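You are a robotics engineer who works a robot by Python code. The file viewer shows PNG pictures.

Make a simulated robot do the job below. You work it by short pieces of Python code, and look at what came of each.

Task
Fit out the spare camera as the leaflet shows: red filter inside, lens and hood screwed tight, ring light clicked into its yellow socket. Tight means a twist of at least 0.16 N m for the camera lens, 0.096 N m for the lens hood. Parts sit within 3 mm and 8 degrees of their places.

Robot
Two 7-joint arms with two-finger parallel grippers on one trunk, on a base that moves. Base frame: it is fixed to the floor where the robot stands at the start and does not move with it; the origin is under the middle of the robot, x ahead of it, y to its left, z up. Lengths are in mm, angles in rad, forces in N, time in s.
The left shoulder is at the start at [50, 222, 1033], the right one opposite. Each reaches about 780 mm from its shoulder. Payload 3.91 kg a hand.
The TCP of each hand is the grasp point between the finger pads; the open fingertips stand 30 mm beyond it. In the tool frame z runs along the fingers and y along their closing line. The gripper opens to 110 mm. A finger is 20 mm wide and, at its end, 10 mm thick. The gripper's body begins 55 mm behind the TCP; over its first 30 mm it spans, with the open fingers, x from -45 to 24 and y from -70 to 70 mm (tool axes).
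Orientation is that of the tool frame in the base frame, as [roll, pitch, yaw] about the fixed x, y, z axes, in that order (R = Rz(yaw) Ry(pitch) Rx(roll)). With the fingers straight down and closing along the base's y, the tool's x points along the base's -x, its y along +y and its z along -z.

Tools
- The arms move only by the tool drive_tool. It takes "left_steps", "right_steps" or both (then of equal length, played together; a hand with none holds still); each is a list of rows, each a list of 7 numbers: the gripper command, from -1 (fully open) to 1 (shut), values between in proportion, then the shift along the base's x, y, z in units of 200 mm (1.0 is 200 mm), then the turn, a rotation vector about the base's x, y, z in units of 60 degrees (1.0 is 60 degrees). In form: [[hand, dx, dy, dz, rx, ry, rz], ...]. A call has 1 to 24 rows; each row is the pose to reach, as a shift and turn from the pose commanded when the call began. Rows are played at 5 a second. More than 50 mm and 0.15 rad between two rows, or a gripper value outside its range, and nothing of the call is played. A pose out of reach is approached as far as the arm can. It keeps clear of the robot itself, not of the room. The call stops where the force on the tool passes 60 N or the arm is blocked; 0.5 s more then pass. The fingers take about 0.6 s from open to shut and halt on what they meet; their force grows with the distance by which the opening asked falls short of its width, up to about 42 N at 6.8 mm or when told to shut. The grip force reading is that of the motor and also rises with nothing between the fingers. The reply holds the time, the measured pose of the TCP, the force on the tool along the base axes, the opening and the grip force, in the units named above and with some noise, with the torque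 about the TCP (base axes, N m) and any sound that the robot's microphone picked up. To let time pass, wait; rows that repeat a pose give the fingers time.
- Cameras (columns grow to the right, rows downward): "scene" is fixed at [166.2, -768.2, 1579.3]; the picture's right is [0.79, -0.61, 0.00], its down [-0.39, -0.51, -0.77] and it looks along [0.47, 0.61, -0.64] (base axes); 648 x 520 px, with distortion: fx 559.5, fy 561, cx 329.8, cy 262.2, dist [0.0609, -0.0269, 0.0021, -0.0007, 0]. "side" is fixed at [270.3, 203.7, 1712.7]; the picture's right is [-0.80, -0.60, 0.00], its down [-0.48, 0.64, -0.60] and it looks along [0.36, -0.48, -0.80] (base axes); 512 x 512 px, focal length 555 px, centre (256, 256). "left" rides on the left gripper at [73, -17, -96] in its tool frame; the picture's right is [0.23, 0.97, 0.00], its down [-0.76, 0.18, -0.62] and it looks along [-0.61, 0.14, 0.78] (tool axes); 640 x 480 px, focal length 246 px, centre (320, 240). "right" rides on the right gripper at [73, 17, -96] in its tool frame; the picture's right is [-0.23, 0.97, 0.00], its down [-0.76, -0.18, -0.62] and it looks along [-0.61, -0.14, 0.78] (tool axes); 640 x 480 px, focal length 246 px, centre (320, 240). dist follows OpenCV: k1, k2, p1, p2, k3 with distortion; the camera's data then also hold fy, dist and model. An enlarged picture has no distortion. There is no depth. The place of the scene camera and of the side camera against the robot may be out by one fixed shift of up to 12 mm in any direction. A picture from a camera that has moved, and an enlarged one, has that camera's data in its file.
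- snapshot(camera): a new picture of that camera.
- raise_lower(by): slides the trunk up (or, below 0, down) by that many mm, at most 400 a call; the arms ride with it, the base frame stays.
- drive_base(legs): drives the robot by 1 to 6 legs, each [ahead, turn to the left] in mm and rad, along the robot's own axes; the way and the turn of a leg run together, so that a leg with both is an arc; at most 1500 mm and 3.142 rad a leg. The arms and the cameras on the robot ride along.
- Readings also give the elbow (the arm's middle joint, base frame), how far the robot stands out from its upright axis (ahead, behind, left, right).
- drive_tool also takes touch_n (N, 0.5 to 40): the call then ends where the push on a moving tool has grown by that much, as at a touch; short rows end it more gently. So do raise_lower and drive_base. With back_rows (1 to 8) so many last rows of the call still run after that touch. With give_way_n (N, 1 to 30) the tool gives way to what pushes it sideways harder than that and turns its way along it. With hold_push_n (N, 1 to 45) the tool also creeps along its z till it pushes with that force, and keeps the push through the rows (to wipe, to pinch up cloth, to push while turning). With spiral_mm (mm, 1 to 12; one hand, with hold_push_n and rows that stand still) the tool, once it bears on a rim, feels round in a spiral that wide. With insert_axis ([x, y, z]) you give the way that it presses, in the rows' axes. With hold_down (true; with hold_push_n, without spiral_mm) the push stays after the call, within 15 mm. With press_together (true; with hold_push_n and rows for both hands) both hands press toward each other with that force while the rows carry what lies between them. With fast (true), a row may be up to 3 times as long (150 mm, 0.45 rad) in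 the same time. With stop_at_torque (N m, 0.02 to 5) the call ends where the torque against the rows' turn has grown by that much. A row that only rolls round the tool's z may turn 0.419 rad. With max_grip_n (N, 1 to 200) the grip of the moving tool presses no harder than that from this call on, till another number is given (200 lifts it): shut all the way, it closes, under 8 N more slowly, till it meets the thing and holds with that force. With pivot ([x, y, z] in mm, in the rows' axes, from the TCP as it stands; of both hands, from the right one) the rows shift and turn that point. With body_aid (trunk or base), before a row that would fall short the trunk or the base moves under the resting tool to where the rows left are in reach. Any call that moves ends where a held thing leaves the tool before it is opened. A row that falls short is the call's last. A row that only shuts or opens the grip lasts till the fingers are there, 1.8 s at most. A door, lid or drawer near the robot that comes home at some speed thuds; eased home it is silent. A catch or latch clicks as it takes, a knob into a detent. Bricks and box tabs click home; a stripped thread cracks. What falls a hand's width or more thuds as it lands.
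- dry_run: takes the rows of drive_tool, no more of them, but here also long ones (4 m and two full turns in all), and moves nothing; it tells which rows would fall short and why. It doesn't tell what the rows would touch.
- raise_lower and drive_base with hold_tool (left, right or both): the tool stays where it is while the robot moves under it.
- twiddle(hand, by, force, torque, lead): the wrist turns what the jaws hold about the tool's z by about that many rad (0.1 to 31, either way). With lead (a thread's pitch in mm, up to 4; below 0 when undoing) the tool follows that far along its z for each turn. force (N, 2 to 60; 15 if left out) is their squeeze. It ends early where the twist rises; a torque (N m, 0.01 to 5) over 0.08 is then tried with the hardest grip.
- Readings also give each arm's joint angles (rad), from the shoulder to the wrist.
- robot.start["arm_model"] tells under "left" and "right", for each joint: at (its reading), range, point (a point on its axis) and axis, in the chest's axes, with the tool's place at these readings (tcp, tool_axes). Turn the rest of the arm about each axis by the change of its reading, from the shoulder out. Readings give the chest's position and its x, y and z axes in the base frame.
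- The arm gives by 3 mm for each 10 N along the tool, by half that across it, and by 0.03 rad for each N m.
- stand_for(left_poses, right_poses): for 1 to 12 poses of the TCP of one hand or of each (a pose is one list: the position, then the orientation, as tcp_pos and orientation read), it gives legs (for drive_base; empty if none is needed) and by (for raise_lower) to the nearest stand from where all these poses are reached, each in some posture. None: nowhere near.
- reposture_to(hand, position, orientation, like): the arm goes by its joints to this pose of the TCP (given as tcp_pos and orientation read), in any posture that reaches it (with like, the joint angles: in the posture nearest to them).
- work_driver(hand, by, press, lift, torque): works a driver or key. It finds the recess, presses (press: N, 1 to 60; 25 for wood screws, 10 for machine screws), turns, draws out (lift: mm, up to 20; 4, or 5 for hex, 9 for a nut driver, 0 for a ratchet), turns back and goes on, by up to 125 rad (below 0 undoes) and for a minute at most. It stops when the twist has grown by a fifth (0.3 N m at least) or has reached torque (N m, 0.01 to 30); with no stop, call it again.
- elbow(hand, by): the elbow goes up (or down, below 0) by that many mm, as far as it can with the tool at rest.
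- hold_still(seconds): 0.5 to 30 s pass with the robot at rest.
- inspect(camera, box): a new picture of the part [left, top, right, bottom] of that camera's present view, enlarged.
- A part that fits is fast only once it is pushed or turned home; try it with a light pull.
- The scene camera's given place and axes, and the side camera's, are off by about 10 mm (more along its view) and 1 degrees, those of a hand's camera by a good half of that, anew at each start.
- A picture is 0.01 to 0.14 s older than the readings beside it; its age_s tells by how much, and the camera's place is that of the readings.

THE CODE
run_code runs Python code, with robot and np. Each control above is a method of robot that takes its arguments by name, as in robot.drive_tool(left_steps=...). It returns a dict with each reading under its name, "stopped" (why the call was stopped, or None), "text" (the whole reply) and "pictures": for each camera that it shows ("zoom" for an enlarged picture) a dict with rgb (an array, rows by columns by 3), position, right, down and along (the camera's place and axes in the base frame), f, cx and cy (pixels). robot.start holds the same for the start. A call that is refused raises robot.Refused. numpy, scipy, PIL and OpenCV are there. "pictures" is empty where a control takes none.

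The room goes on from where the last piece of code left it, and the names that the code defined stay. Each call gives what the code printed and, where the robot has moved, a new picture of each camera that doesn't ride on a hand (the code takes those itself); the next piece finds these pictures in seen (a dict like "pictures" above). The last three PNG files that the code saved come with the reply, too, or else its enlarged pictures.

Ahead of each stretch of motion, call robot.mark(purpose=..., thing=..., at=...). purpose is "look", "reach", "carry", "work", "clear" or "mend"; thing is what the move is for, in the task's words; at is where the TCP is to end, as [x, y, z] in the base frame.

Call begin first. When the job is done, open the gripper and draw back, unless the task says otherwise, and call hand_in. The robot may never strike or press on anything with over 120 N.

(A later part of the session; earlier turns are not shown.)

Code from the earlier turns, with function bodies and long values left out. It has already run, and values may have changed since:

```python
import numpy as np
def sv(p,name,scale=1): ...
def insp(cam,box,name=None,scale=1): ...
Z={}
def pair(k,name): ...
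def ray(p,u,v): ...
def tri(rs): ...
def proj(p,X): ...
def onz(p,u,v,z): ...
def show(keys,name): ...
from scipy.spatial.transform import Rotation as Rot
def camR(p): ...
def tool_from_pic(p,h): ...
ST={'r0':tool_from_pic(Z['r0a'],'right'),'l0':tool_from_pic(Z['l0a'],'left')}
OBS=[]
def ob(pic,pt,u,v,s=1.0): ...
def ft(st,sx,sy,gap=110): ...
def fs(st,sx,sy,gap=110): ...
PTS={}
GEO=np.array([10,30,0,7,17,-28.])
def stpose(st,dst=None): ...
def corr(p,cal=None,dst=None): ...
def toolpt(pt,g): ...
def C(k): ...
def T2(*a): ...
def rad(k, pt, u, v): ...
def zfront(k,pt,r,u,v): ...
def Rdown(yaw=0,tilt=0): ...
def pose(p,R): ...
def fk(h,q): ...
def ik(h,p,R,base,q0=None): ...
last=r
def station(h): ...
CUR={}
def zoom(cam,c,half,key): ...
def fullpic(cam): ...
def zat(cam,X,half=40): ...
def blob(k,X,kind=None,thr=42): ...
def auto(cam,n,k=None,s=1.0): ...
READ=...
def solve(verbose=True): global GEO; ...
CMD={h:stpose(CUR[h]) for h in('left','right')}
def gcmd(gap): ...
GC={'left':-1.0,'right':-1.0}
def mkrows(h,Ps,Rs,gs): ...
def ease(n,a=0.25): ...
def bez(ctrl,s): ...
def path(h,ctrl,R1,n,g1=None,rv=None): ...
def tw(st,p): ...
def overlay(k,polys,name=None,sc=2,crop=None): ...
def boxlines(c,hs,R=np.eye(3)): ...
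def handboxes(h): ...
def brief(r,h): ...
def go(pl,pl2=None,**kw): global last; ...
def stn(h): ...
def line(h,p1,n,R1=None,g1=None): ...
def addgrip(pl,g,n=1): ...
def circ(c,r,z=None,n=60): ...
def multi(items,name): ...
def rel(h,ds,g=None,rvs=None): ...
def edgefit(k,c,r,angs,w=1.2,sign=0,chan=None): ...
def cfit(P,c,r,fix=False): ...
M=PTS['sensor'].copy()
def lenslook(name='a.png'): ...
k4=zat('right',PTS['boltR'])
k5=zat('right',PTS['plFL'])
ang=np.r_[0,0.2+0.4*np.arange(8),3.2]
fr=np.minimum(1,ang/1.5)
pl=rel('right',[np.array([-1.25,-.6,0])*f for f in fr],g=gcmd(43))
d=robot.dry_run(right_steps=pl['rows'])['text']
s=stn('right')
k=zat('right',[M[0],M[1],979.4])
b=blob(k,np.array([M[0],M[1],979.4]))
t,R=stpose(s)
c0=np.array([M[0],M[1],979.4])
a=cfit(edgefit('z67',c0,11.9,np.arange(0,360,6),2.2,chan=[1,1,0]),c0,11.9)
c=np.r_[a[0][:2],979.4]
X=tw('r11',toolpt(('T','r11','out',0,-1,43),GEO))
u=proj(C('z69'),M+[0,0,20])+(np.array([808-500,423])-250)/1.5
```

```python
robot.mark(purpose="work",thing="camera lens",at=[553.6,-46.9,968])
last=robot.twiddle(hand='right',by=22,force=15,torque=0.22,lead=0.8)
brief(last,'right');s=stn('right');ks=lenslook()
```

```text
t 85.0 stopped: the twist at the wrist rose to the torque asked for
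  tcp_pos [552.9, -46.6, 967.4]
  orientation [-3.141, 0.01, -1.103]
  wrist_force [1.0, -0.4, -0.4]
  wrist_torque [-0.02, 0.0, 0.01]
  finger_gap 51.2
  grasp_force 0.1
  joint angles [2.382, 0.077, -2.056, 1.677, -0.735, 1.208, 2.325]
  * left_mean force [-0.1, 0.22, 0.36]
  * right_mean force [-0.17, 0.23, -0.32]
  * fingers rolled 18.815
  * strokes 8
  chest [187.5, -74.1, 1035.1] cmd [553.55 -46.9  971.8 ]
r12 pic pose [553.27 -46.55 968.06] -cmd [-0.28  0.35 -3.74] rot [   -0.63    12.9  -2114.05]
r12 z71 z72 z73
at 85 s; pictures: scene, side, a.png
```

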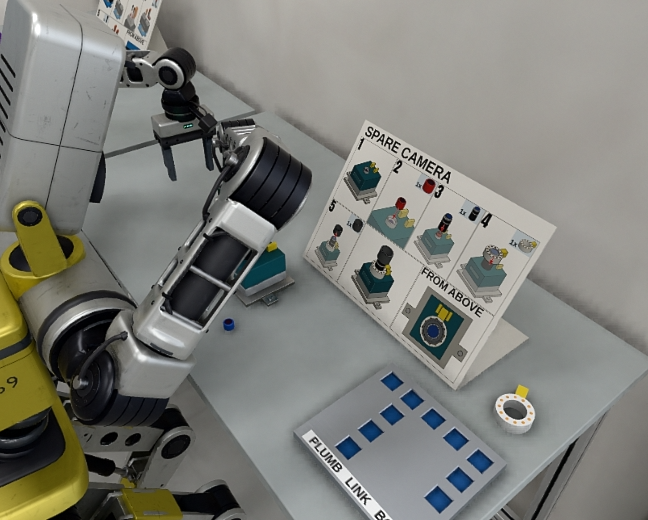

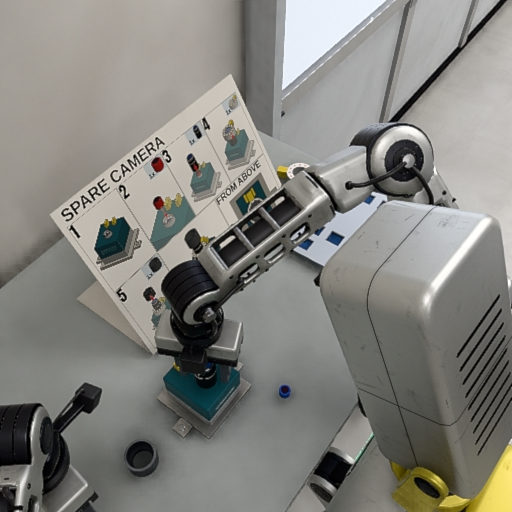

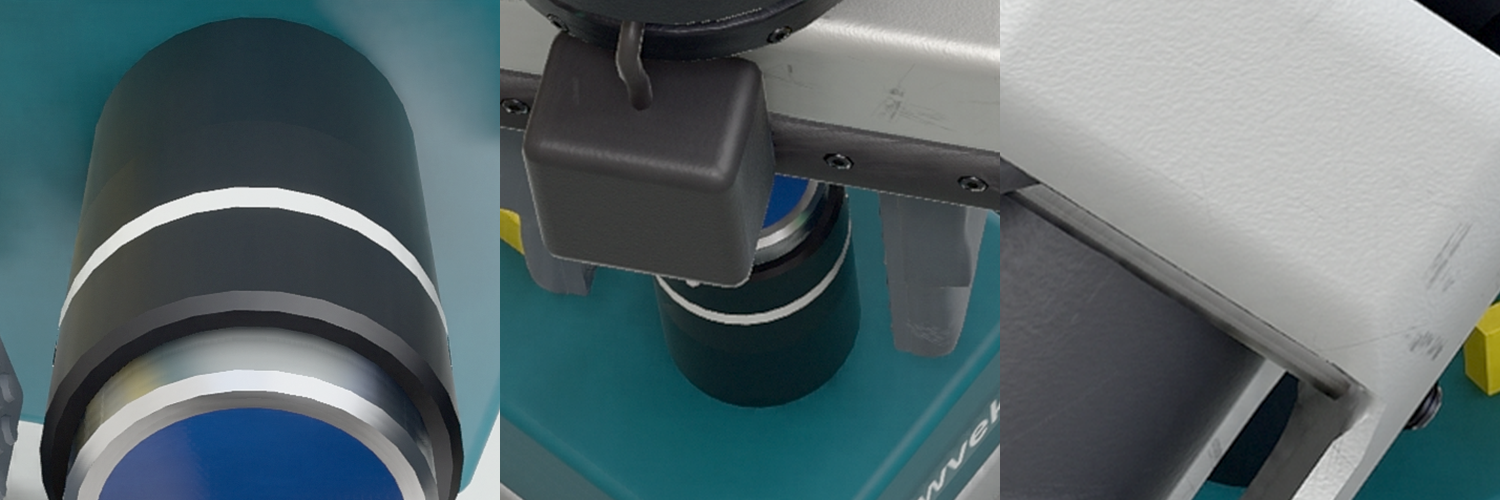

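```python
LB=PTS['lfBL'];ex=PTS['lfBR']-LB;ex/=np.linalg.norm(ex);ey=PTS['lfTL']-LB;ey-=ex*(ey@ex);ey/=np.linalg.norm(ey);en=np.cross(ex,ey)
def leafdist(P):
    d=P-LB;a=d@ex;b=d@ey;n=d@en
    return np.sqrt(np.maximum(0,np.maximum(-14-a,a-414))**2+np.maximum(0,np.maximum(-14-b,b-305))**2+n**2).min()
def dense(L): return np.concatenate([np.linspace(L[i],L[i+1],8) for i in range(len(L)-1)])
def handpts(h,gap): return np.concatenate([dense(b) for b in handboxes(h)+[boxlines([0,0,-12],[11,gap/2+17,42]),boxlines([0,0,-90],[24,55,22]),boxlines([0,0,-170],[38,38,55])]])
def check(pl,extra=None):
    h=pl['h'];p0,R0_=CMD[h]
    for r_ in pl['rows']:
        p=p0+200*np.array(r_[1:4]);R=Rot.from_rotvec(np.array(r_[4:])*np.radians(60)).as_matrix()@R0_;P=handpts(h,55*(1-r_[0]) if r_[0]<.9 else 58)
        if extra is not None: P=np.r_[P,extra]
        print(p.round(0),round(55*(1-r_[0])),'leaflet',round(leafdist(p+P@R.T)))
    d=robot.dry_run(**{h+'_steps':pl['rows']})['text'];print(d);return d.startswith('every')
ob('ring_sc','plugL',349,108.5);ob('ring_si','plugL',786-648,231);ob('ring_sc','plugR',408.5,133);ob('ring_si','plugR',796-648,201)
ob('z64','boltR',321.5,251,1.5);ob('z65','plFL',316,250,2);solve(False)
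G=PTS['ring'].copy();pd=(PTS['plugL']+PTS['plugR'])/2-G;gy=np.degrees(np.arctan2(pd[1],pd[0]));print(G,gy,PTS['sensor'])
CMD['right']=((ST['r12'][0]+np.array(READ['r12']))/2,ST['r12'][1]);GC['right']=gcmd(51);p0=CMD['right'][0]
pl=path('right',[p0+[0,0,75],p0+[15,-30,85],[575,-400,1010],[630,-570,990],[G[0],G[1]-5,975],[G[0],G[1],912]],Rdown(180+gy),19,gcmd(78))
check(pl)
```

```text
[ 717.35 -547.95  870.99] 22.74365006288736 [553.37 -47.02 926.06]
max step 42.68873732742855 0.102587068663643
[553. -47. 975.] 56 leaflet 112
[554. -49. 991.] 62 leaflet 117
[ 556.  -62. 1010.] 67 leaflet 124
[ 560.  -92. 1022.] 73 leaflet 126
[ 565. -131. 1027.] 78 leaflet 125
[ 570. -174. 1027.] 78 leaflet 124
[ 576. -216. 1025.] 78 leaflet 121
[ 583. -258. 1022.] 78 leaflet 118
[ 591. -300. 1018.] 78 leaflet 114
[ 599. -341. 1013.] 78 leaflet 108
[ 609. -382. 1007.] 78 leaflet 102
[ 621. -423. 1001.] 78 leaflet 86
[ 636. -462.  993.] 78 leaflet 69
[ 654. -500.  983.] 78 leaflet 57
[ 677. -530.  970.] 78 leaflet 46
[ 698. -546.  953.] 78 leaflet 31
[ 712. -550.  934.] 78 leaflet 25
[ 717. -549.  919.] 78 leaflet 24
[ 717. -548.  912.] 78 leaflet 24
every row is in reach
at 85 s; pictures: scene, side
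```

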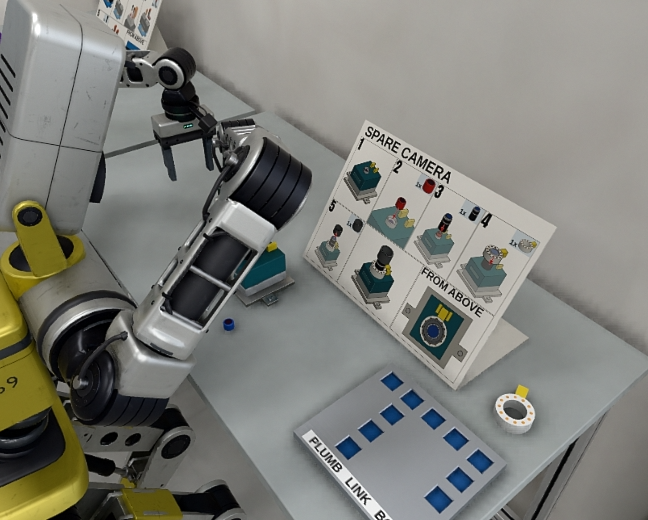

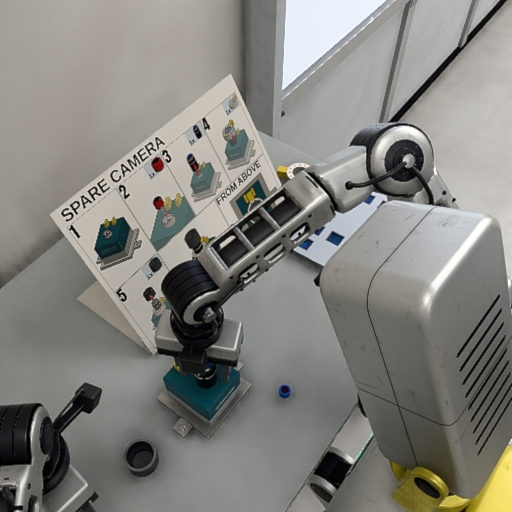

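```python
robot.mark(purpose="reach",thing="ring light",at=[float(G[0]),float(G[1]),886])
go(pl);s=stn('right')
k=zat('right',G+[12,5,0],62);k2=zat('side',G+[0,0,15]);k3=zat('scene',G+[0,0,15],50);k4=zat('scene',M+[0,0,25]);k5=zat('side',M+[0,0,25]);print(s,k,k2,k3,k4,k5)
show([s,k],'a.png');show([k2,k3],'b.png');show([k4,k5],'c.png')
a=blob(k4,np.array([M[0],M[1],977.5]));b=blob(k5,np.array([M[0],M[1],977.5]));print('lens top',T2((k4,*a[0]),(k5,*b[0])))
print('body top',T2(('top_sc',749/2-.25,566/2-.25),('top_si',506/2-.25,383/2-.25)),PTS['lens'],PTS['blue'])
```

```text
t 89.2 stopped: None
  tcp_pos [716.9, -548.6, 913.4]
  orientation [3.139, 0.001, 0.402]
  wrist_force [0.7, -0.2, 0.5]
  wrist_torque [0.02, 0.0, 0.0]
  finger_gap 78.3
  grasp_force 0.1
  joint angles [1.957, 0.853, -2.119, 0.876, -1.222, 1.545, -0.461]
  * right joints allow a turn about the tool's z of [3.491, -2.443]
  chest [187.5, -74.1, 1035.2] cmd [ 717.35 -547.95  912.  ]
r13 pic pose [ 718.63 -547.51  912.46] -cmd [1.29 0.43 0.46] rot [-2.38 -0.9   3.27]
r13 z74 z75 z76 z77 z78
lens top (array([553.41, -46.91, 977.63]), [0.0, 0.0])
body top (array([586.68, -62.47, 921.3 ]), [0.0, 0.0]) [ 632.37 -221.2   907.67] [ 459.05 -126.15  865.28]
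at 89 s; pictures: scene, side, a.png, b.png, c.png
```

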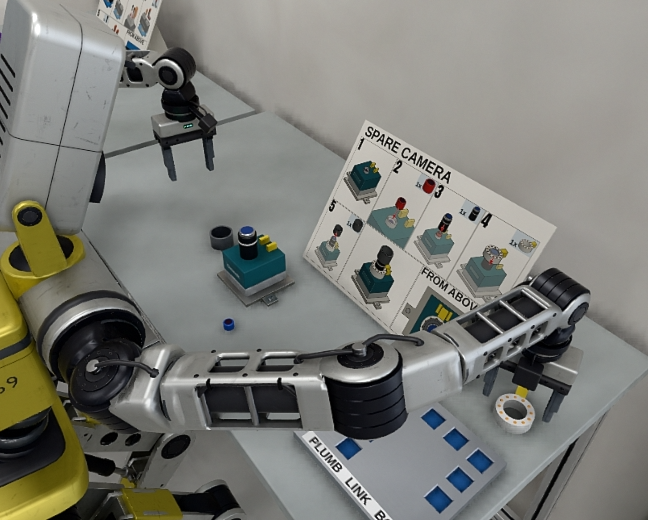

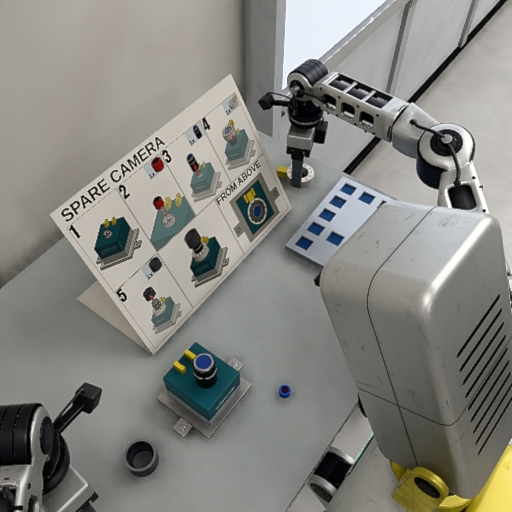

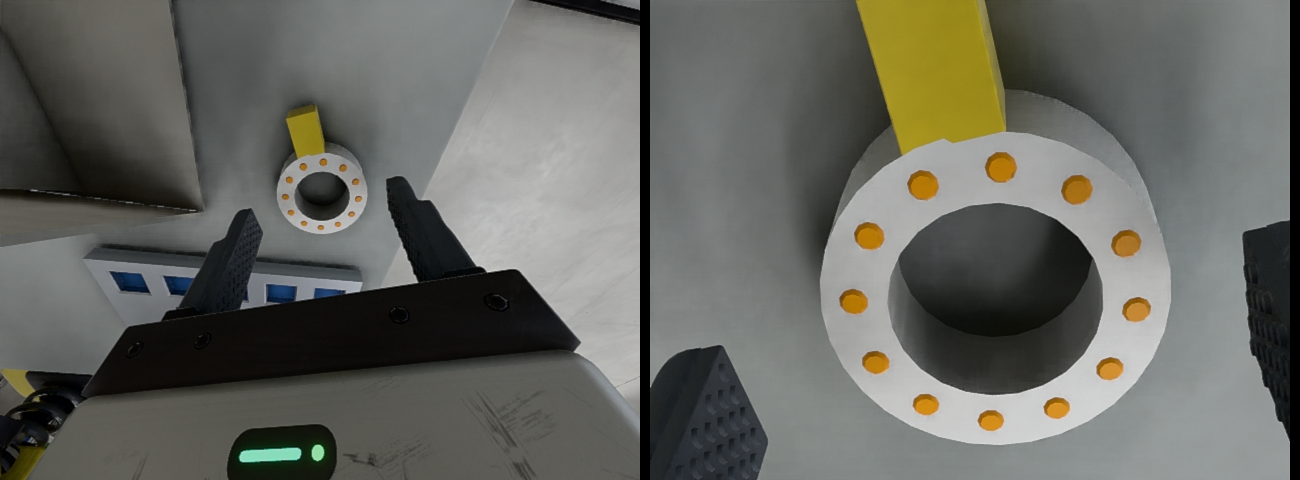

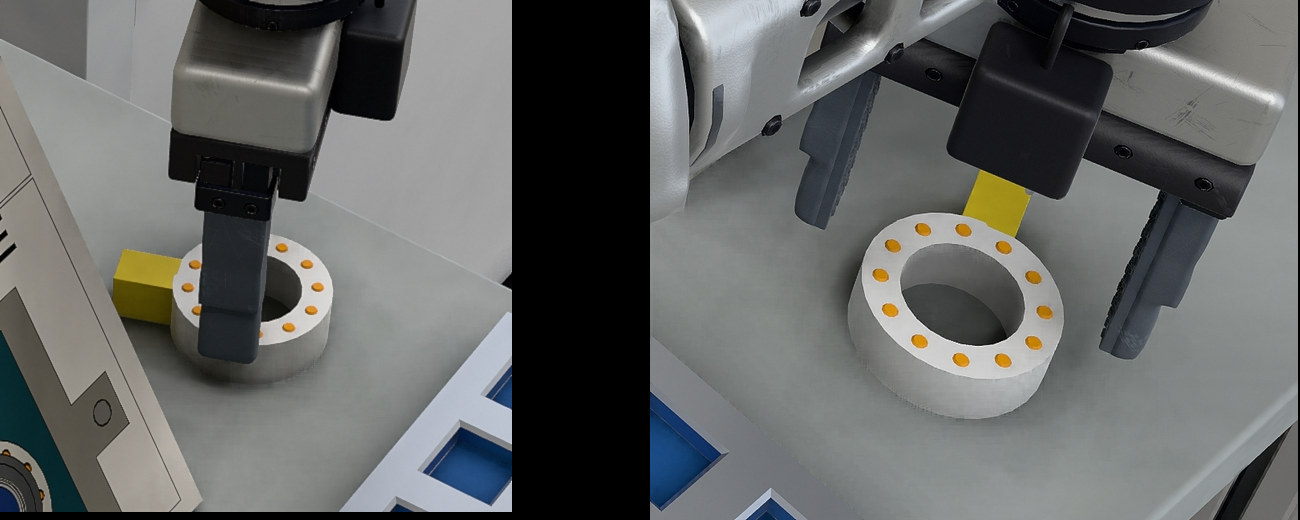

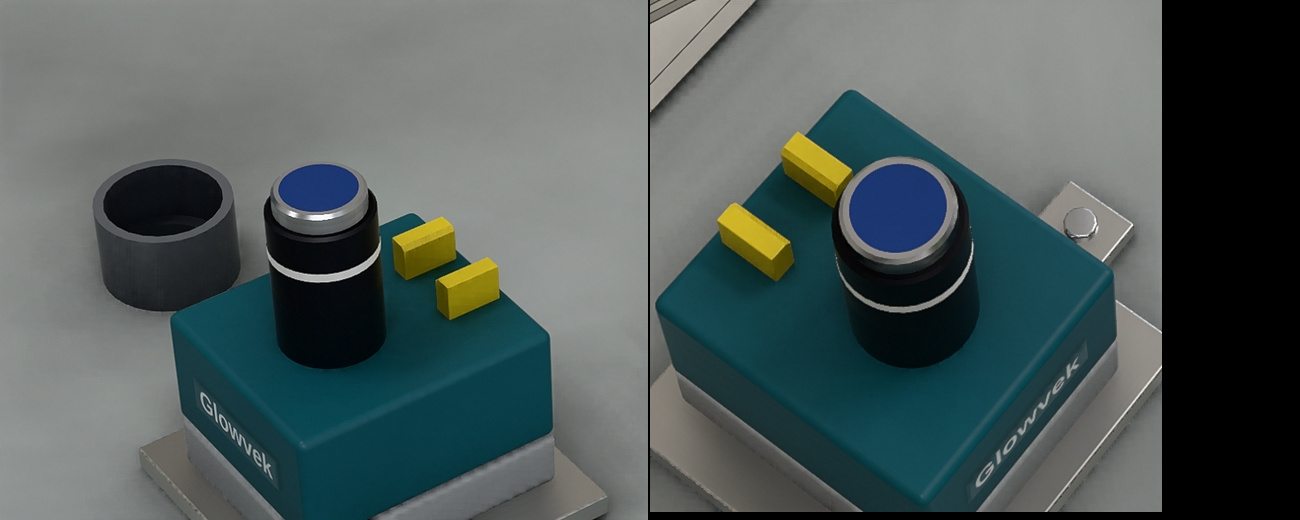

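```python
a=cfit(edgefit('z74',G,17.8,np.arange(0,360,5),2.5,chan=[1,1,1]),G,17.8);print(a,G)
ob('z74','ring',*proj(C('z74'),[a[0][0],a[0][1],G[2]]),.7)
for kk in('ring_sc','ring_si'):
    a=cfit(edgefit(kk,G,17.8,np.arange(0,360,5),1.5,chan=[1,1,1]),G,17.8);print(a);OBS[:]=[o for o in OBS if not(o[0]==kk and o[1]=='ring')];ob(kk,'ring',*proj(C(kk),[a[0][0],a[0][1],G[2]]),.6)
ob('z75',fs('r13',1,-1,78.2),219,203.5);ob('z75',fs('r13',-1,-1,78.2),251.5,209.5);ob('z76',ft('r13',-1,-1,78.2),825-650,229.5,2);ob('z76',ft('r13',-1,1,78.2),1099-650,349,2)
ob('z74',ft('r13',1,-1,78.2),722.5-650,344.5,2);ob('z74',ft('r13',-1,-1,78.2),769-650,441,2);ob('z74',ft('r13',1,1,78.2),1242-650,232,2)
ob('z77','lenstop',*blob('z77',np.array([M[0],M[1],977.5]))[0],.6);ob('z78','lenstop',*blob('z78',np.array([M[0],M[1],977.5]))[0],.6)
k=zat('right',(PTS['plugL']+PTS['plugR'])/2);print(k,proj(C(k),PTS['plugL']),proj(C(k),PTS['plugR']));sv(Z[k],'a.png')
solve();t,R=stpose('r13');print(t,'ring in tool',R.T@(PTS['ring']-t),PTS['ring']-t)
```

```text
(array([ 718.76, -548.93,   17.76]), np.float64(0.0305422909444637)) [ 717.35 -547.95  870.99]
(array([ 717.45, -547.57,   17.77]), np.float64(0.059140154221747565))
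(array([ 717.67, -548.13,   17.72]), np.float64(0.04655907171243534))
z79 [234.05 262.68] [407.39 218.87]
cost 81.79244295275305 442 186
geo [  9.75  28.75   0.71   5.52  16.42 -49.58]
scene [ 1.2 -6.4 11.2] [-0.29  0.63 -1.23]
side [ 4.6 -5.2  1.4] [-0.04  0.07 -0.19]
left [  3.9 -10.8   1.1] [-0.11 -0.83 -0.35]
right [ 2.1  2.3 -2.6] [-0.15 -0.66  0.21]
l0 [-0.22  0.57 -0.02] [2.  0.7 0.4] vs reading [ 1.3 -0.3 -0.1]
l1 [-1.05 -0.36  0.32] [-0.9 -0.3 -0.7] vs reading [1.3 0.2 0.3]
l2 [-0.16 -0.58  0.87] [-0.2 -0.1 -0.1] vs reading [ 0.1  0.3 -0.4]
l4 [-1.36 -0.58 -0.89] [0.3 0.  0.4] vs reading [-0.3  0.4  1. ]
r0 [-0.81  0.5  -0.32] [ 0.8  1.3 -1.1] vs reading [-1.4  0.3 -0.2]
r1 [ 0.05 -0.56  0.91] [-0.7 -1.7  0.4] vs reading [ 1.1  0.3 -0.3]
r10 [-1.01 -0.4   0.27] [-1.8  0.2  0. ] vs reading [ 0.6  0.1 -0.9]
r13 [-1.19  0.41  0.25] [-0.2 -0.1 -0.1] vs reading [ 0.5  1.5 -0.7]
r2 [ 0.07 -0.44  0.8 ] [-0.6 -1.6  0.1] vs reading [ 1.2  0.3 -0.4]
r6 [-0.02 -0.92  0.5 ] [ 0.2 -0.5  0.5] vs reading [ 0.7  0.7 -0.5]
r7 [ 0.   -0.17  0.26] [-0.3  1.   1.3] vs reading [-0.1 -0.8 -0.4]
r8 [0.79 0.57 0.02] [-0.  -0.4  0.2] vs reading [-0.3 -0.6 -0.3]
red [699.5  -0.4 865.2] [0.3 0.3 0.6]
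sensor [553.4 -47.1 926. ] [0.2 0.2 0.6]
mount [553.4 -46.8 929.7] [0.4 0.4 0.7]
lens [ 632.6 -221.5  907.6] [0.3 0.2 0.6]
ring [ 717.6 -548.5  871.3] [0.5 0.5 0.7]
hood [567.3  92.6 880.3] [0.4 0.3 0.8]
blue [ 459.  -126.3  865.1] [0.2 0.2 0.6]
res ('brd_si', 'labA', 327, 429, 1.0) [3.5 0.9]
res ('z10', ('T', 'r1', 'tip', 1, 1, 110), 130, 222, 2) [ 2.7 -1.1]
res ('z13', 'hood', 462.5, 267.5, 1.0) [0.4 2.6]
[ 717.44 -547.1   912.72] ring in tool [-0.4   1.22 41.39] [  0.15  -1.39 -41.39]
at 89 s; pictures: a.png
```

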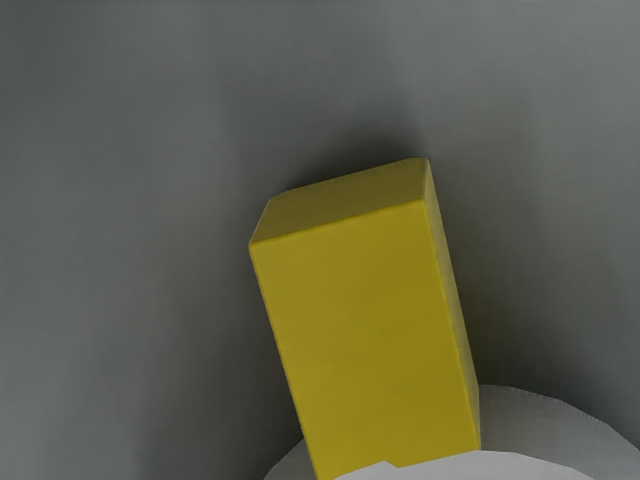

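```python
ob('z79','plugL',248,243.5,1.5);ob('z79','plugR',425,199,1.5);solve(False)
t,R=stpose('r13');G=PTS['ring'].copy();pd=(PTS['plugL']+PTS['plugR'])/2-G;gy=np.degrees(np.arctan2(pd[1],pd[0]));print(G,gy,np.linalg.norm(pd),np.linalg.norm(PTS['plugL']-PTS['plugR']))
CMD['right']=(t.copy(),R.copy());tg=G+[0,0,14]
pl=addgrip(line('right',tg,3,Rdown(180+gy),gcmd(70)),1)
go(pl,max_grip_n=36);s=stn('right')
def ringmeas(s,zt):
    t,R=stpose(s);c0=t+R@[0,0,zt];k=zat('right',c0,60);a=cfit(edgefit(k,c0,17.8,np.arange(0,360,5),2.8,chan=[1,1,1]),c0,17.8);c=np.r_[a[0][:2],c0[2]]
    k2=zat('right',t+R@[45,0,zt],45);p=C(k2);im=np.asarray(p['rgb']).astype(float)
    print(k,k2,a,'ring in tool',R.T@(c-t));return c,k,k2
c,k,k2=ringmeas(s,G[2]*-1+ST[s][0][2]);k3=zat('scene',G+[0,0,5]);k4=zat('side',G+[0,0,5]);show([k,k2],'a.png');show([k3,k4],'b.png');print(k3,k4)
```

```text
[ 717.6  -548.49  871.35] 22.42031505124241 49.63413509656751 15.86521194313198
max step 11.8744518242289 0.003986109577787154
t 91.1 stopped: None
  tcp_pos [718.7, -548.6, 883.7]
  orientation [-3.137, 0.006, 0.393]
  wrist_force [-0.8, 0.3, 0.2]
  wrist_torque [-0.02, -0.01, 0.0]
  finger_gap 57.0
  grasp_force 33.7
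  joint angles [1.902, 0.866, -2.117, 0.887, -1.22, 1.494, -0.452]
  * right joints allow a turn about the tool's z of [3.491, -2.443]
  chest [187.5, -74.1, 1035.2] cmd [ 717.6  -548.49  885.35]
r14 pic pose [ 718.33 -548.98  885.85] -cmd [ 0.73 -0.49  0.49] rot [1.56 6.27 0.  ]
z80 z81 (array([ 718.53, -548.58,   17.91]), np.float64(0.036611316047867604)) ring in tool [ 0.41 -0.23 14.49]
z82 z83
at 91 s; pictures: scene, side, a.png, b.png
```

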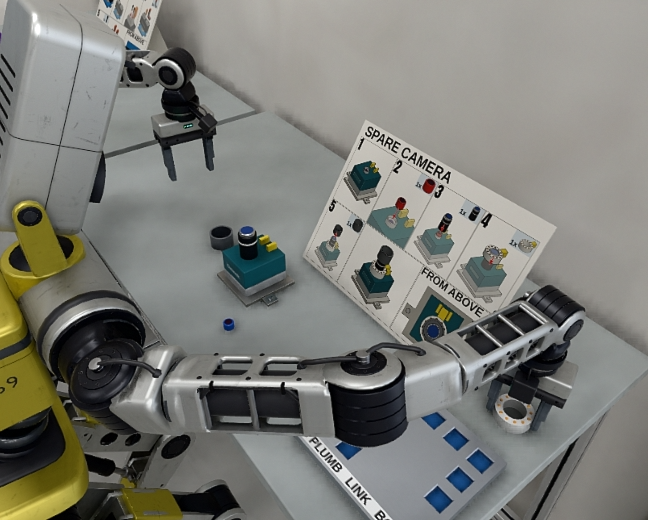

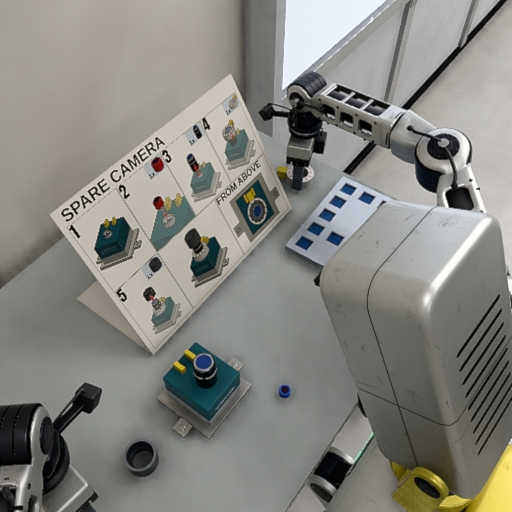

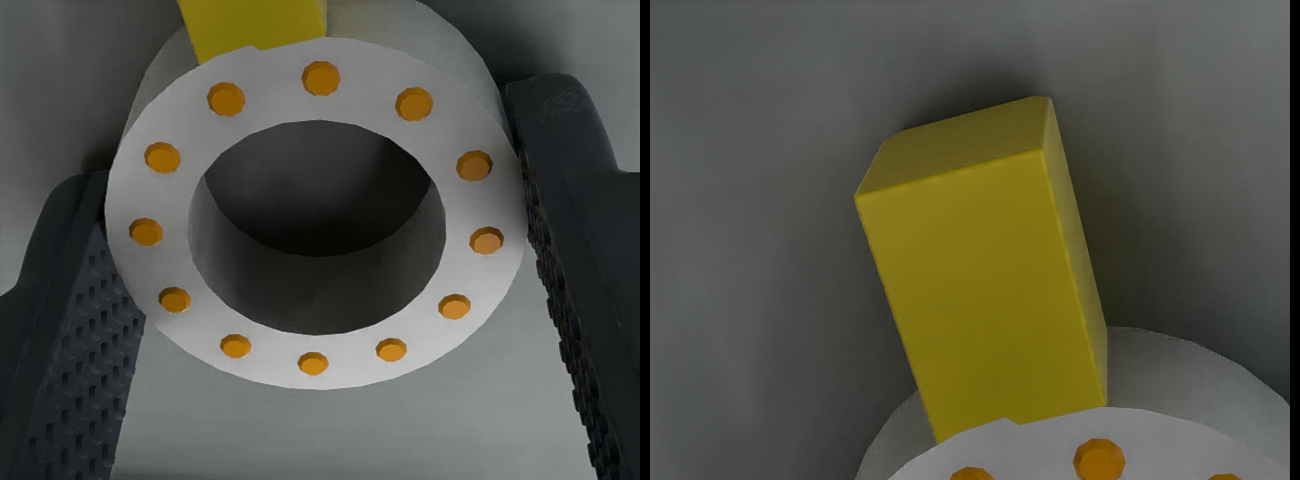

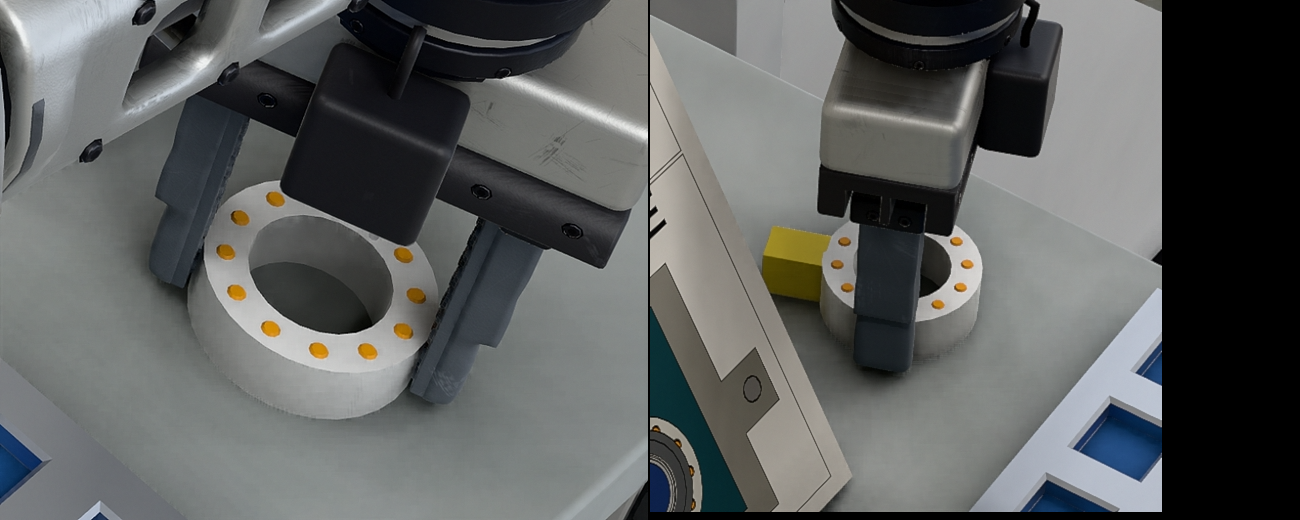

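```python
def intool(k,u,v,zt):
    t,R=stpose(Z[k]['st']);o,d=ray(C(k),u,v);o=R.T@(o-t);d=R.T@d;return o+d*(zt-o[2])/d[2]
GT=intool('z80',*proj(C('z80'),c),13.7);pa=intool('z81',854-650,197,13.7);pb=intool('z81',1044-650,148.5,13.7);pd=(pa+pb)/2-GT
ga=np.degrees(np.arctan2(pd[1],pd[0]));print(GT,pa,pb,ga)
LTOP=PTS['lenstop'].copy()
SK={}
for nm,a,b in [('Rfb',(749,566),(506,383)),('Lfi',(663,487),(383,519)),('Rft',(744,505),(499,339)),('Rbt',(846,462),(392,264)),('Lft',(635,403),(341,519)),('Lbt',(733,362),(231,441))]:
    SK[nm]=T2(('top_sc',a[0]/2-.25,a[1]/2-.25),('top_si',b[0]/2-.25,b[1]/2-.25))[0]
sd=(SK['Rft']+SK['Rbt']+SK['Lft']+SK['Lbt'])/4-LTOP;bd=PTS['boltL']-PTS['boltR'];print(LTOP,np.degrees(np.arctan2(sd[1],sd[0])),np.degrees(np.arctan2(-bd[0],bd[1])))
R1=Rdown(180+0.5+ga)
CMD['right']=(np.array([718.2,-548.7,885.0]),ST['r14'][1]);p0=CMD['right'][0]
tg=LTOP+[0,0,26]-R1@GT
pl=path('right',[p0+[0,0,90],[640,-580,1000],[580,-400,1040],[tg[0],tg[1]-40,1055],[tg[0],tg[1],1050],tg],R1,20)
if check(pl,dense(boxlines([25,0,24],[26,9,10]))):
    robot.mark(purpose="carry",thing="ring light",at=[float(tg[0]),float(tg[1]),956])
    go(pl);s=stn('right')
    k=zat('right',LTOP+[5,0,15],60);k1=zat('right',LTOP+[42,0,-10],60);k2=zat('side',LTOP+[10,0,-10]);k3=zat('scene',LTOP+[0,0,0]);print(s,k,k1,k2,k3)
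    show([k,k1],'a.png');show([k2,k3],'b.png');sv(Z[s],'c.png')
```

```text
[ 0.93 -0.1  13.7 ] [50.65 -7.83 13.7 ] [50.55  8.12 13.7 ] 0.27824796381522715
[553.51 -46.94 977.63] 0.228635218580838 0.5294886579262015
max step 40.802036562924904 0.02457874216299933
[ 718. -549.  892.] 0 leaflet 23
[ 716. -549.  906.] 0 leaflet 28
[ 710. -549.  927.] 0 leaflet 34
[ 695. -544.  952.] 0 leaflet 38
[ 674. -525.  975.] 0 leaflet 33
[ 653. -494.  992.] 0 leaflet 34
[ 636. -459. 1004.] 0 leaflet 50
[ 622. -422. 1013.] 0 leaflet 66
[ 610. -384. 1020.] 0 leaflet 80
[ 599. -345. 1026.] 0 leaflet 92
[ 590. -305. 1031.] 0 leaflet 102
[ 582. -266. 1036.] 0 leaflet 111
[ 574. -226. 1039.] 0 leaflet 119
[ 568. -185. 1041.] 0 leaflet 125
[ 562. -145. 1042.] 0 leaflet 131
[ 558. -108. 1042.] 0 leaflet 134
[ 555.  -79. 1039.] 0 leaflet 135
[ 553.  -58. 1034.] 0 leaflet 134
[ 553.  -48. 1024.] 0 leaflet 129
[ 553.  -47. 1017.] 0 leaflet 126
every row is in reach
t 95.6 stopped: None
  tcp_pos [553.0, -49.6, 1017.1]
  orientation [-3.141, 0.0, 0.01]
  wrist_force [0.2, -0.8, -1.1]
  wrist_torque [-0.01, 0.02, 0.03]
  finger_gap 57.0
  grasp_force 32.7
  joint angles [2.351, 0.131, -1.894, 1.599, -0.791, 1.41, 1.255]
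  * right joints allow a turn about the tool's z of [2.269, -4.538]
  chest [187.5, -74.1, 1034.7] cmd [ 552.58  -47.05 1017.33]
r15 pic pose [ 552.05  -48.96 1017.69] -cmd [-0.53 -1.91  0.37] rot [ 1.25  1.   -4.23]
r15 z84 z85 z86 z87
at 96 s; pictures: scene, side, a.png, b.png, c.png
```

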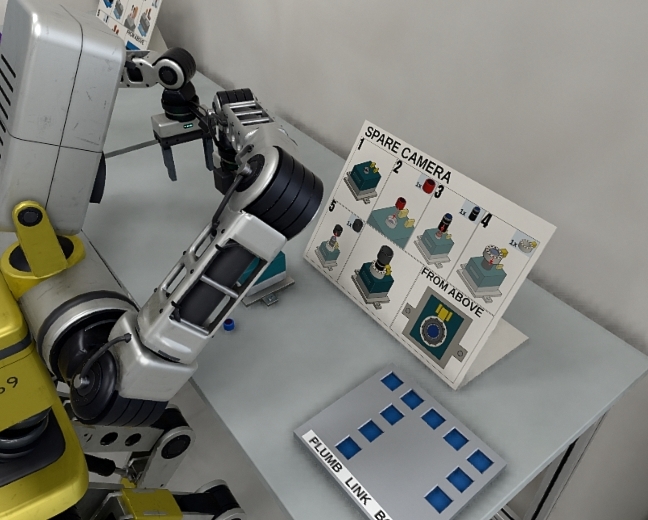

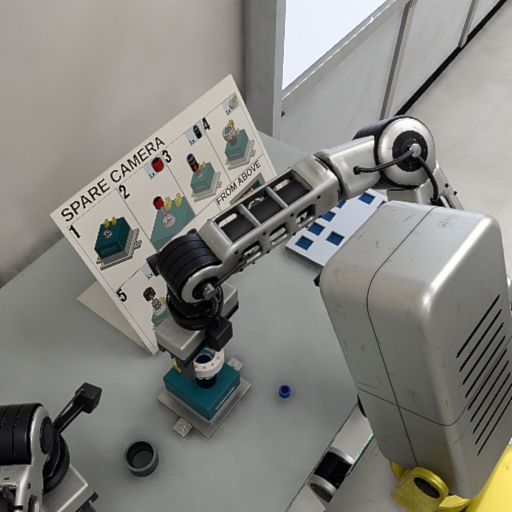

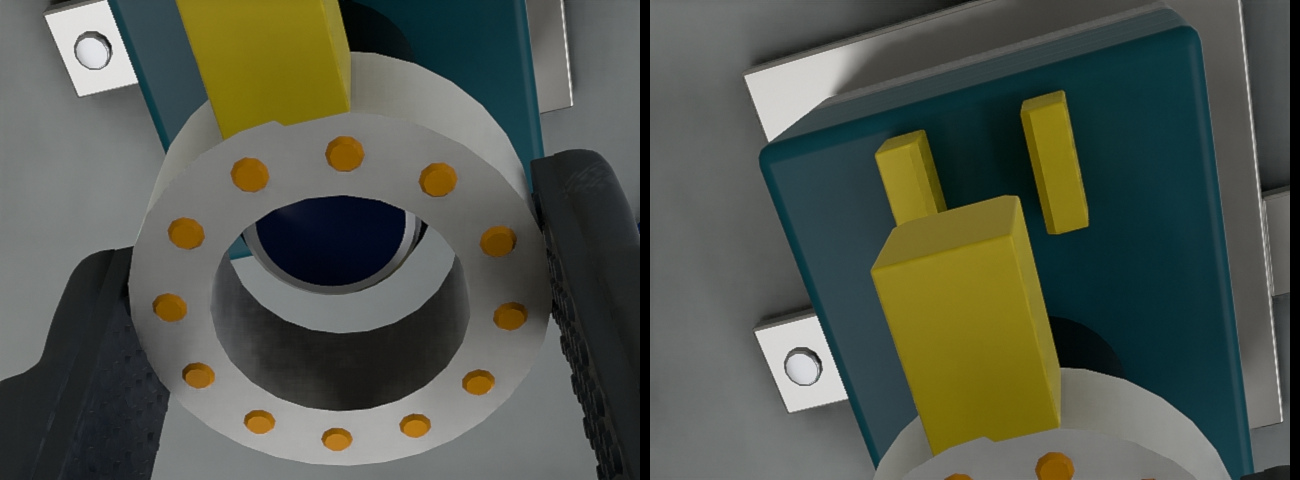

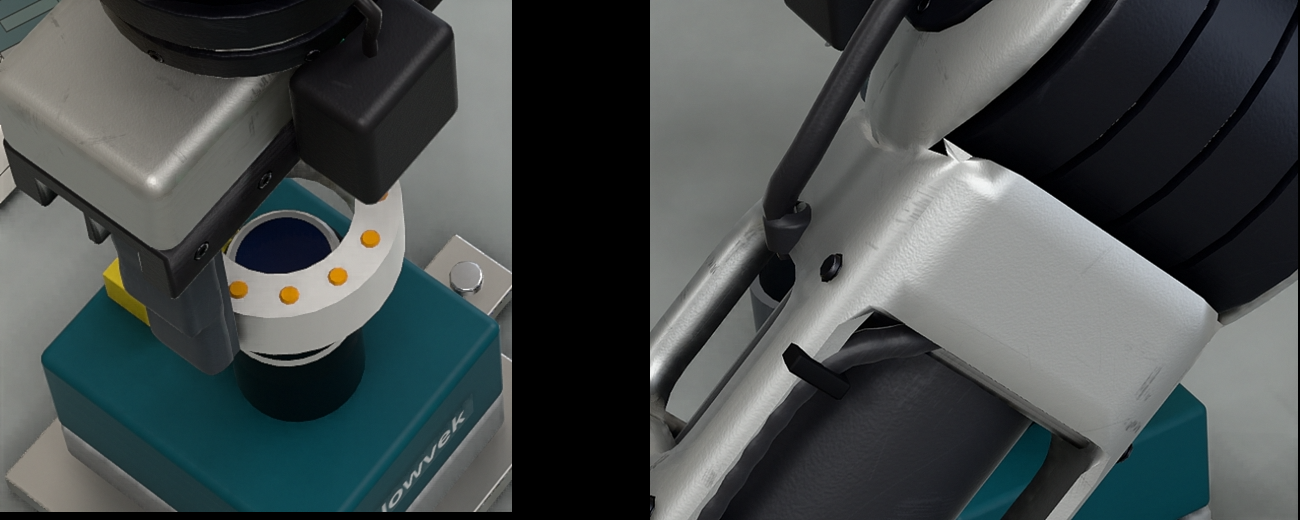

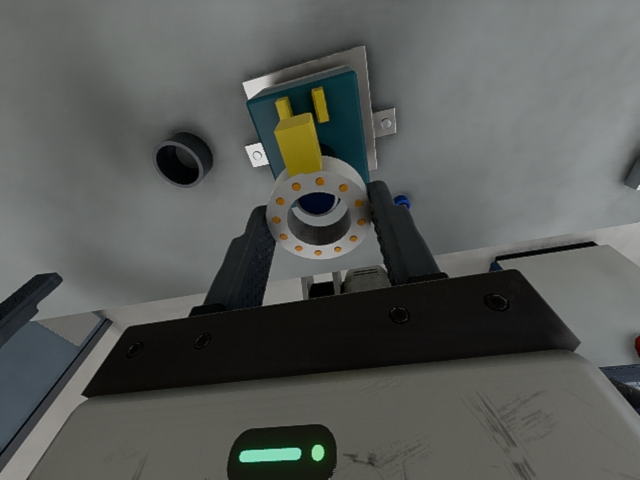

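```python
a=cfit(edgefit('z84',LTOP,11.85,np.arange(110,240,4),2.2,chan=[1,1,0]),LTOP,11.85,True);print('glass',a)
ob('z84','lenstop',*proj(C('z84'),[a[0][0],a[0][1],LTOP[2]]),1);ob('z85','boltL',801-650,368,1)
ob('top_sc','Rbt',846/2-.25,462/2-.25);ob('top_si','Rbt',392/2-.25,264/2-.25);ob('z85','Rbt',1065-650,104.5)
ob('top_sc','Rft',744/2-.25,505/2-.25);ob('top_si','Rft',499/2-.25,339/2-.25);ob('z85','Rft',1089-650,227)
ob('top_sc','Lbt',733/2-.25,362/2-.25);ob('top_si','Lbt',231/2-.25,441/2-.25);ob('z85','Lbt',876-650,154)
solve(False);LTOP=PTS['lenstop'].copy();t,R=stpose('r15');gc=t+R@GT
print('tcp',t,'ring',gc,'lens',LTOP,'tilt',1000*Rot.from_matrix(R@Rdown(180).T).as_rotvec())
print('hand inner',cfit(edgefit('z84',gc,17.8,np.arange(0,360,5),2,chan=[1,1,1]),gc,17.8))
print('side inner',cfit(edgefit('z86',gc,17.8,np.arange(100,215,4),2,chan=[1,1,1]),gc,17.77,True),'outer',cfit(edgefit('z86',gc,28.7,np.arange(110,230,4),1.5,chan=[-1,-1,-1]),gc,28.7))
pa=onz(C('z85'),871-650,270,gc[2]);pb=onz(C('z85'),1026-650,229.5,gc[2]);pd=(pa+pb)/2-gc;sd=(PTS['Rbt']+PTS['Lbt'])/2-LTOP
print('plug',np.degrees(np.arctan2(pd[1],pd[0])),'socket',np.degrees(np.arctan2(sd[1],sd[0])))
gb=gc+[0,0,-20];print('bottom inner (hand)',cfit(edgefit('z84',gb,17.8,np.arange(125,215,4),2,chan=[-1,-1,-1]),gb,17.77,True))
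```

```text
glass (array([552.53, -46.82,  11.85]), np.float64(0.019311380898047403))
tcp [ 552.83  -49.09 1017.38] ring [ 553.74  -48.96 1003.68] lens [553.48 -46.98 977.62] tilt [ 1.26  0.83 10.36]
hand inner (array([553.82, -48.95,  17.75]), np.float64(0.03846128677950311))
side inner (array([553.73, -48.94,  17.77]), np.float64(0.046967857326052354)) outer (array([553.76, -48.94,  28.93]), np.float64(0.045495411971220534))
plug -0.5320938359859605 socket 0.27582854025706277
bottom inner (hand) (array([553.78, -48.99,  17.77]), np.float64(0.05177496071820897))
at 96 s; pictures: none, as the robot has not moved
```

```python
CMD['right']=(t.copy(),R.copy())
zs=[2,6,10,14,18,23,28,33,38,43,47,50.5,53.5,56,58.5,60.5,62,63.5]
pl=rel('right',[[-.25*min(1,z/6),1.8*min(1,z/5),-z] for z in zs])
go(pl,touch_n=6);s=stn('right')
def ringlook():
    s=CUR['right'];t,R=stpose(s);gc=t+R@GT
    k=zat('right',gc+[0,0,5],60);k1=zat('right',gc+[40,0,-8],55);k2=zat('side',[563,-47,945]);k3=zat('scene',[563,-47,945]);print(s,k,k1,k2,k3)
    show([k,k1],'a.png');show([k2,k3],'b.png');return k,k1,k2,k3
ks=ringlook()
```

```text
t 99.4 stopped: None
  tcp_pos [552.4, -46.7, 955.4]
  orientation [-3.141, -0.002, 0.01]
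  wrist_force [0.0, -1.5, 4.9]
  wrist_torque [-0.04, 0.05, 0.01]
  finger_gap 57.0
  grasp_force 33.2
  joint angles [2.271, 0.11, -1.96, 1.695, -0.88, 1.262, 1.314]
  * right joints allow a turn about the tool's z of [2.269, -4.538]
  * heard snap
  chest [187.3, -74.2, 1034.8] cmd [552.58 -47.29 953.88]
r16 pic pose [553.42 -45.92 955.08] -cmd [0.84 1.36 1.2 ] rot [-0.44 -2.68 -0.78]
r16 z88 z89 z90 z91
at 99 s; pictures: scene, side, a.png, b.png
```

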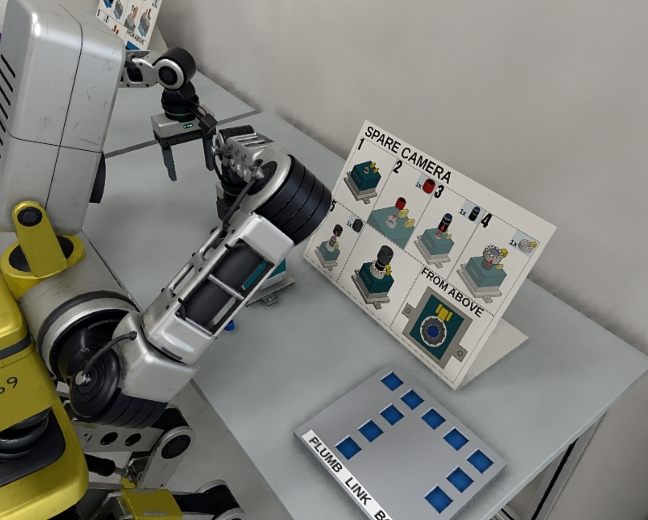

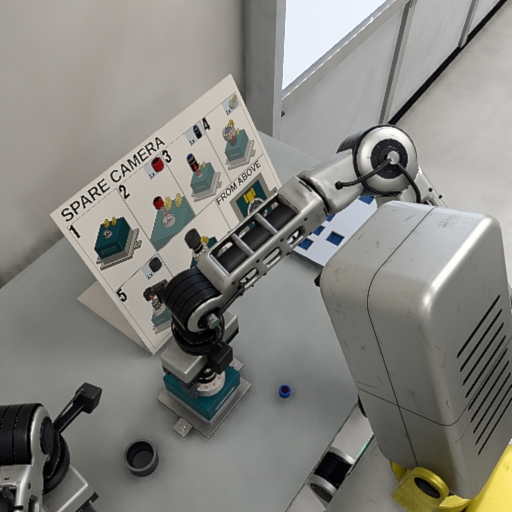

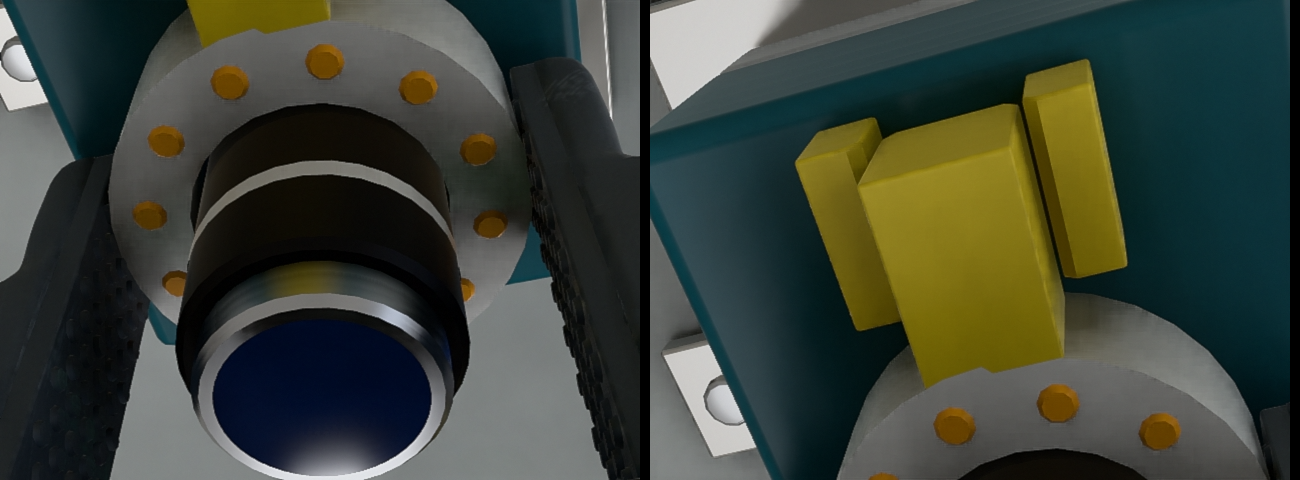

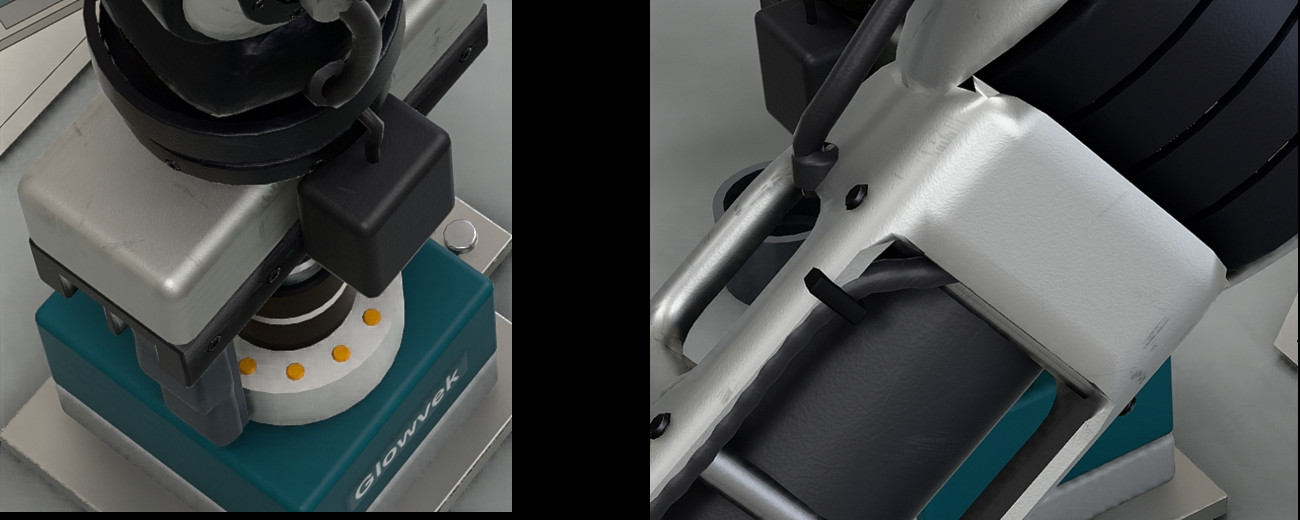

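```python
robot.mark(purpose="work",thing="ring light",at=[552.6,-47,955.3])
pl=rel('right',[[0,-.2,-1.5],[0,-.2,0.8],[0,-.2,2.7],[0,-.2,2.7],[0,-.2,2.7]])
go(pl);s=stn('right');ks2=ringlook()
gc=np.array([553.5,-47,941.4])
for kk in(ks[2],ks2[2]): print(cfit(edgefit(kk,gc,28.8,np.arange(130,230,4),1.5,chan=[-1,-1,-1]),gc,28.8,True))
```

```text
t 100.5 stopped: None
  tcp_pos [552.3, -47.1, 954.0]
  orientation [-3.141, 0.002, 0.01]
  wrist_force [-1.2, -1.9, -1.4]
  wrist_torque [0.07, 0.05, 0.0]
  finger_gap 57.0
  grasp_force 33.6
  joint angles [2.269, 0.112, -1.96, 1.695, -0.88, 1.262, 1.312]
  * left_mean force [-0.29, -0.1, 0.03]
  * right_mean force [-1.67, -2.23, -1.82]
  * right joints allow a turn about the tool's z of [2.269, -4.538]
  chest [187.4, -74.3, 1034.7] cmd [552.58 -47.49 956.58]
r17 pic pose [552.02 -45.99 954.63] -cmd [-0.56  1.5  -1.95] rot [ 0.86  0.43 -0.9 ]
r17 z92 z93 z94 z95
(array([553.46, -46.71,  28.8 ]), np.float64(0.07763773155417297))
(array([553.23, -47.19,  28.8 ]), np.float64(0.07483036201902138))
at 101 s; pictures: scene, side, a.png, b.png
```

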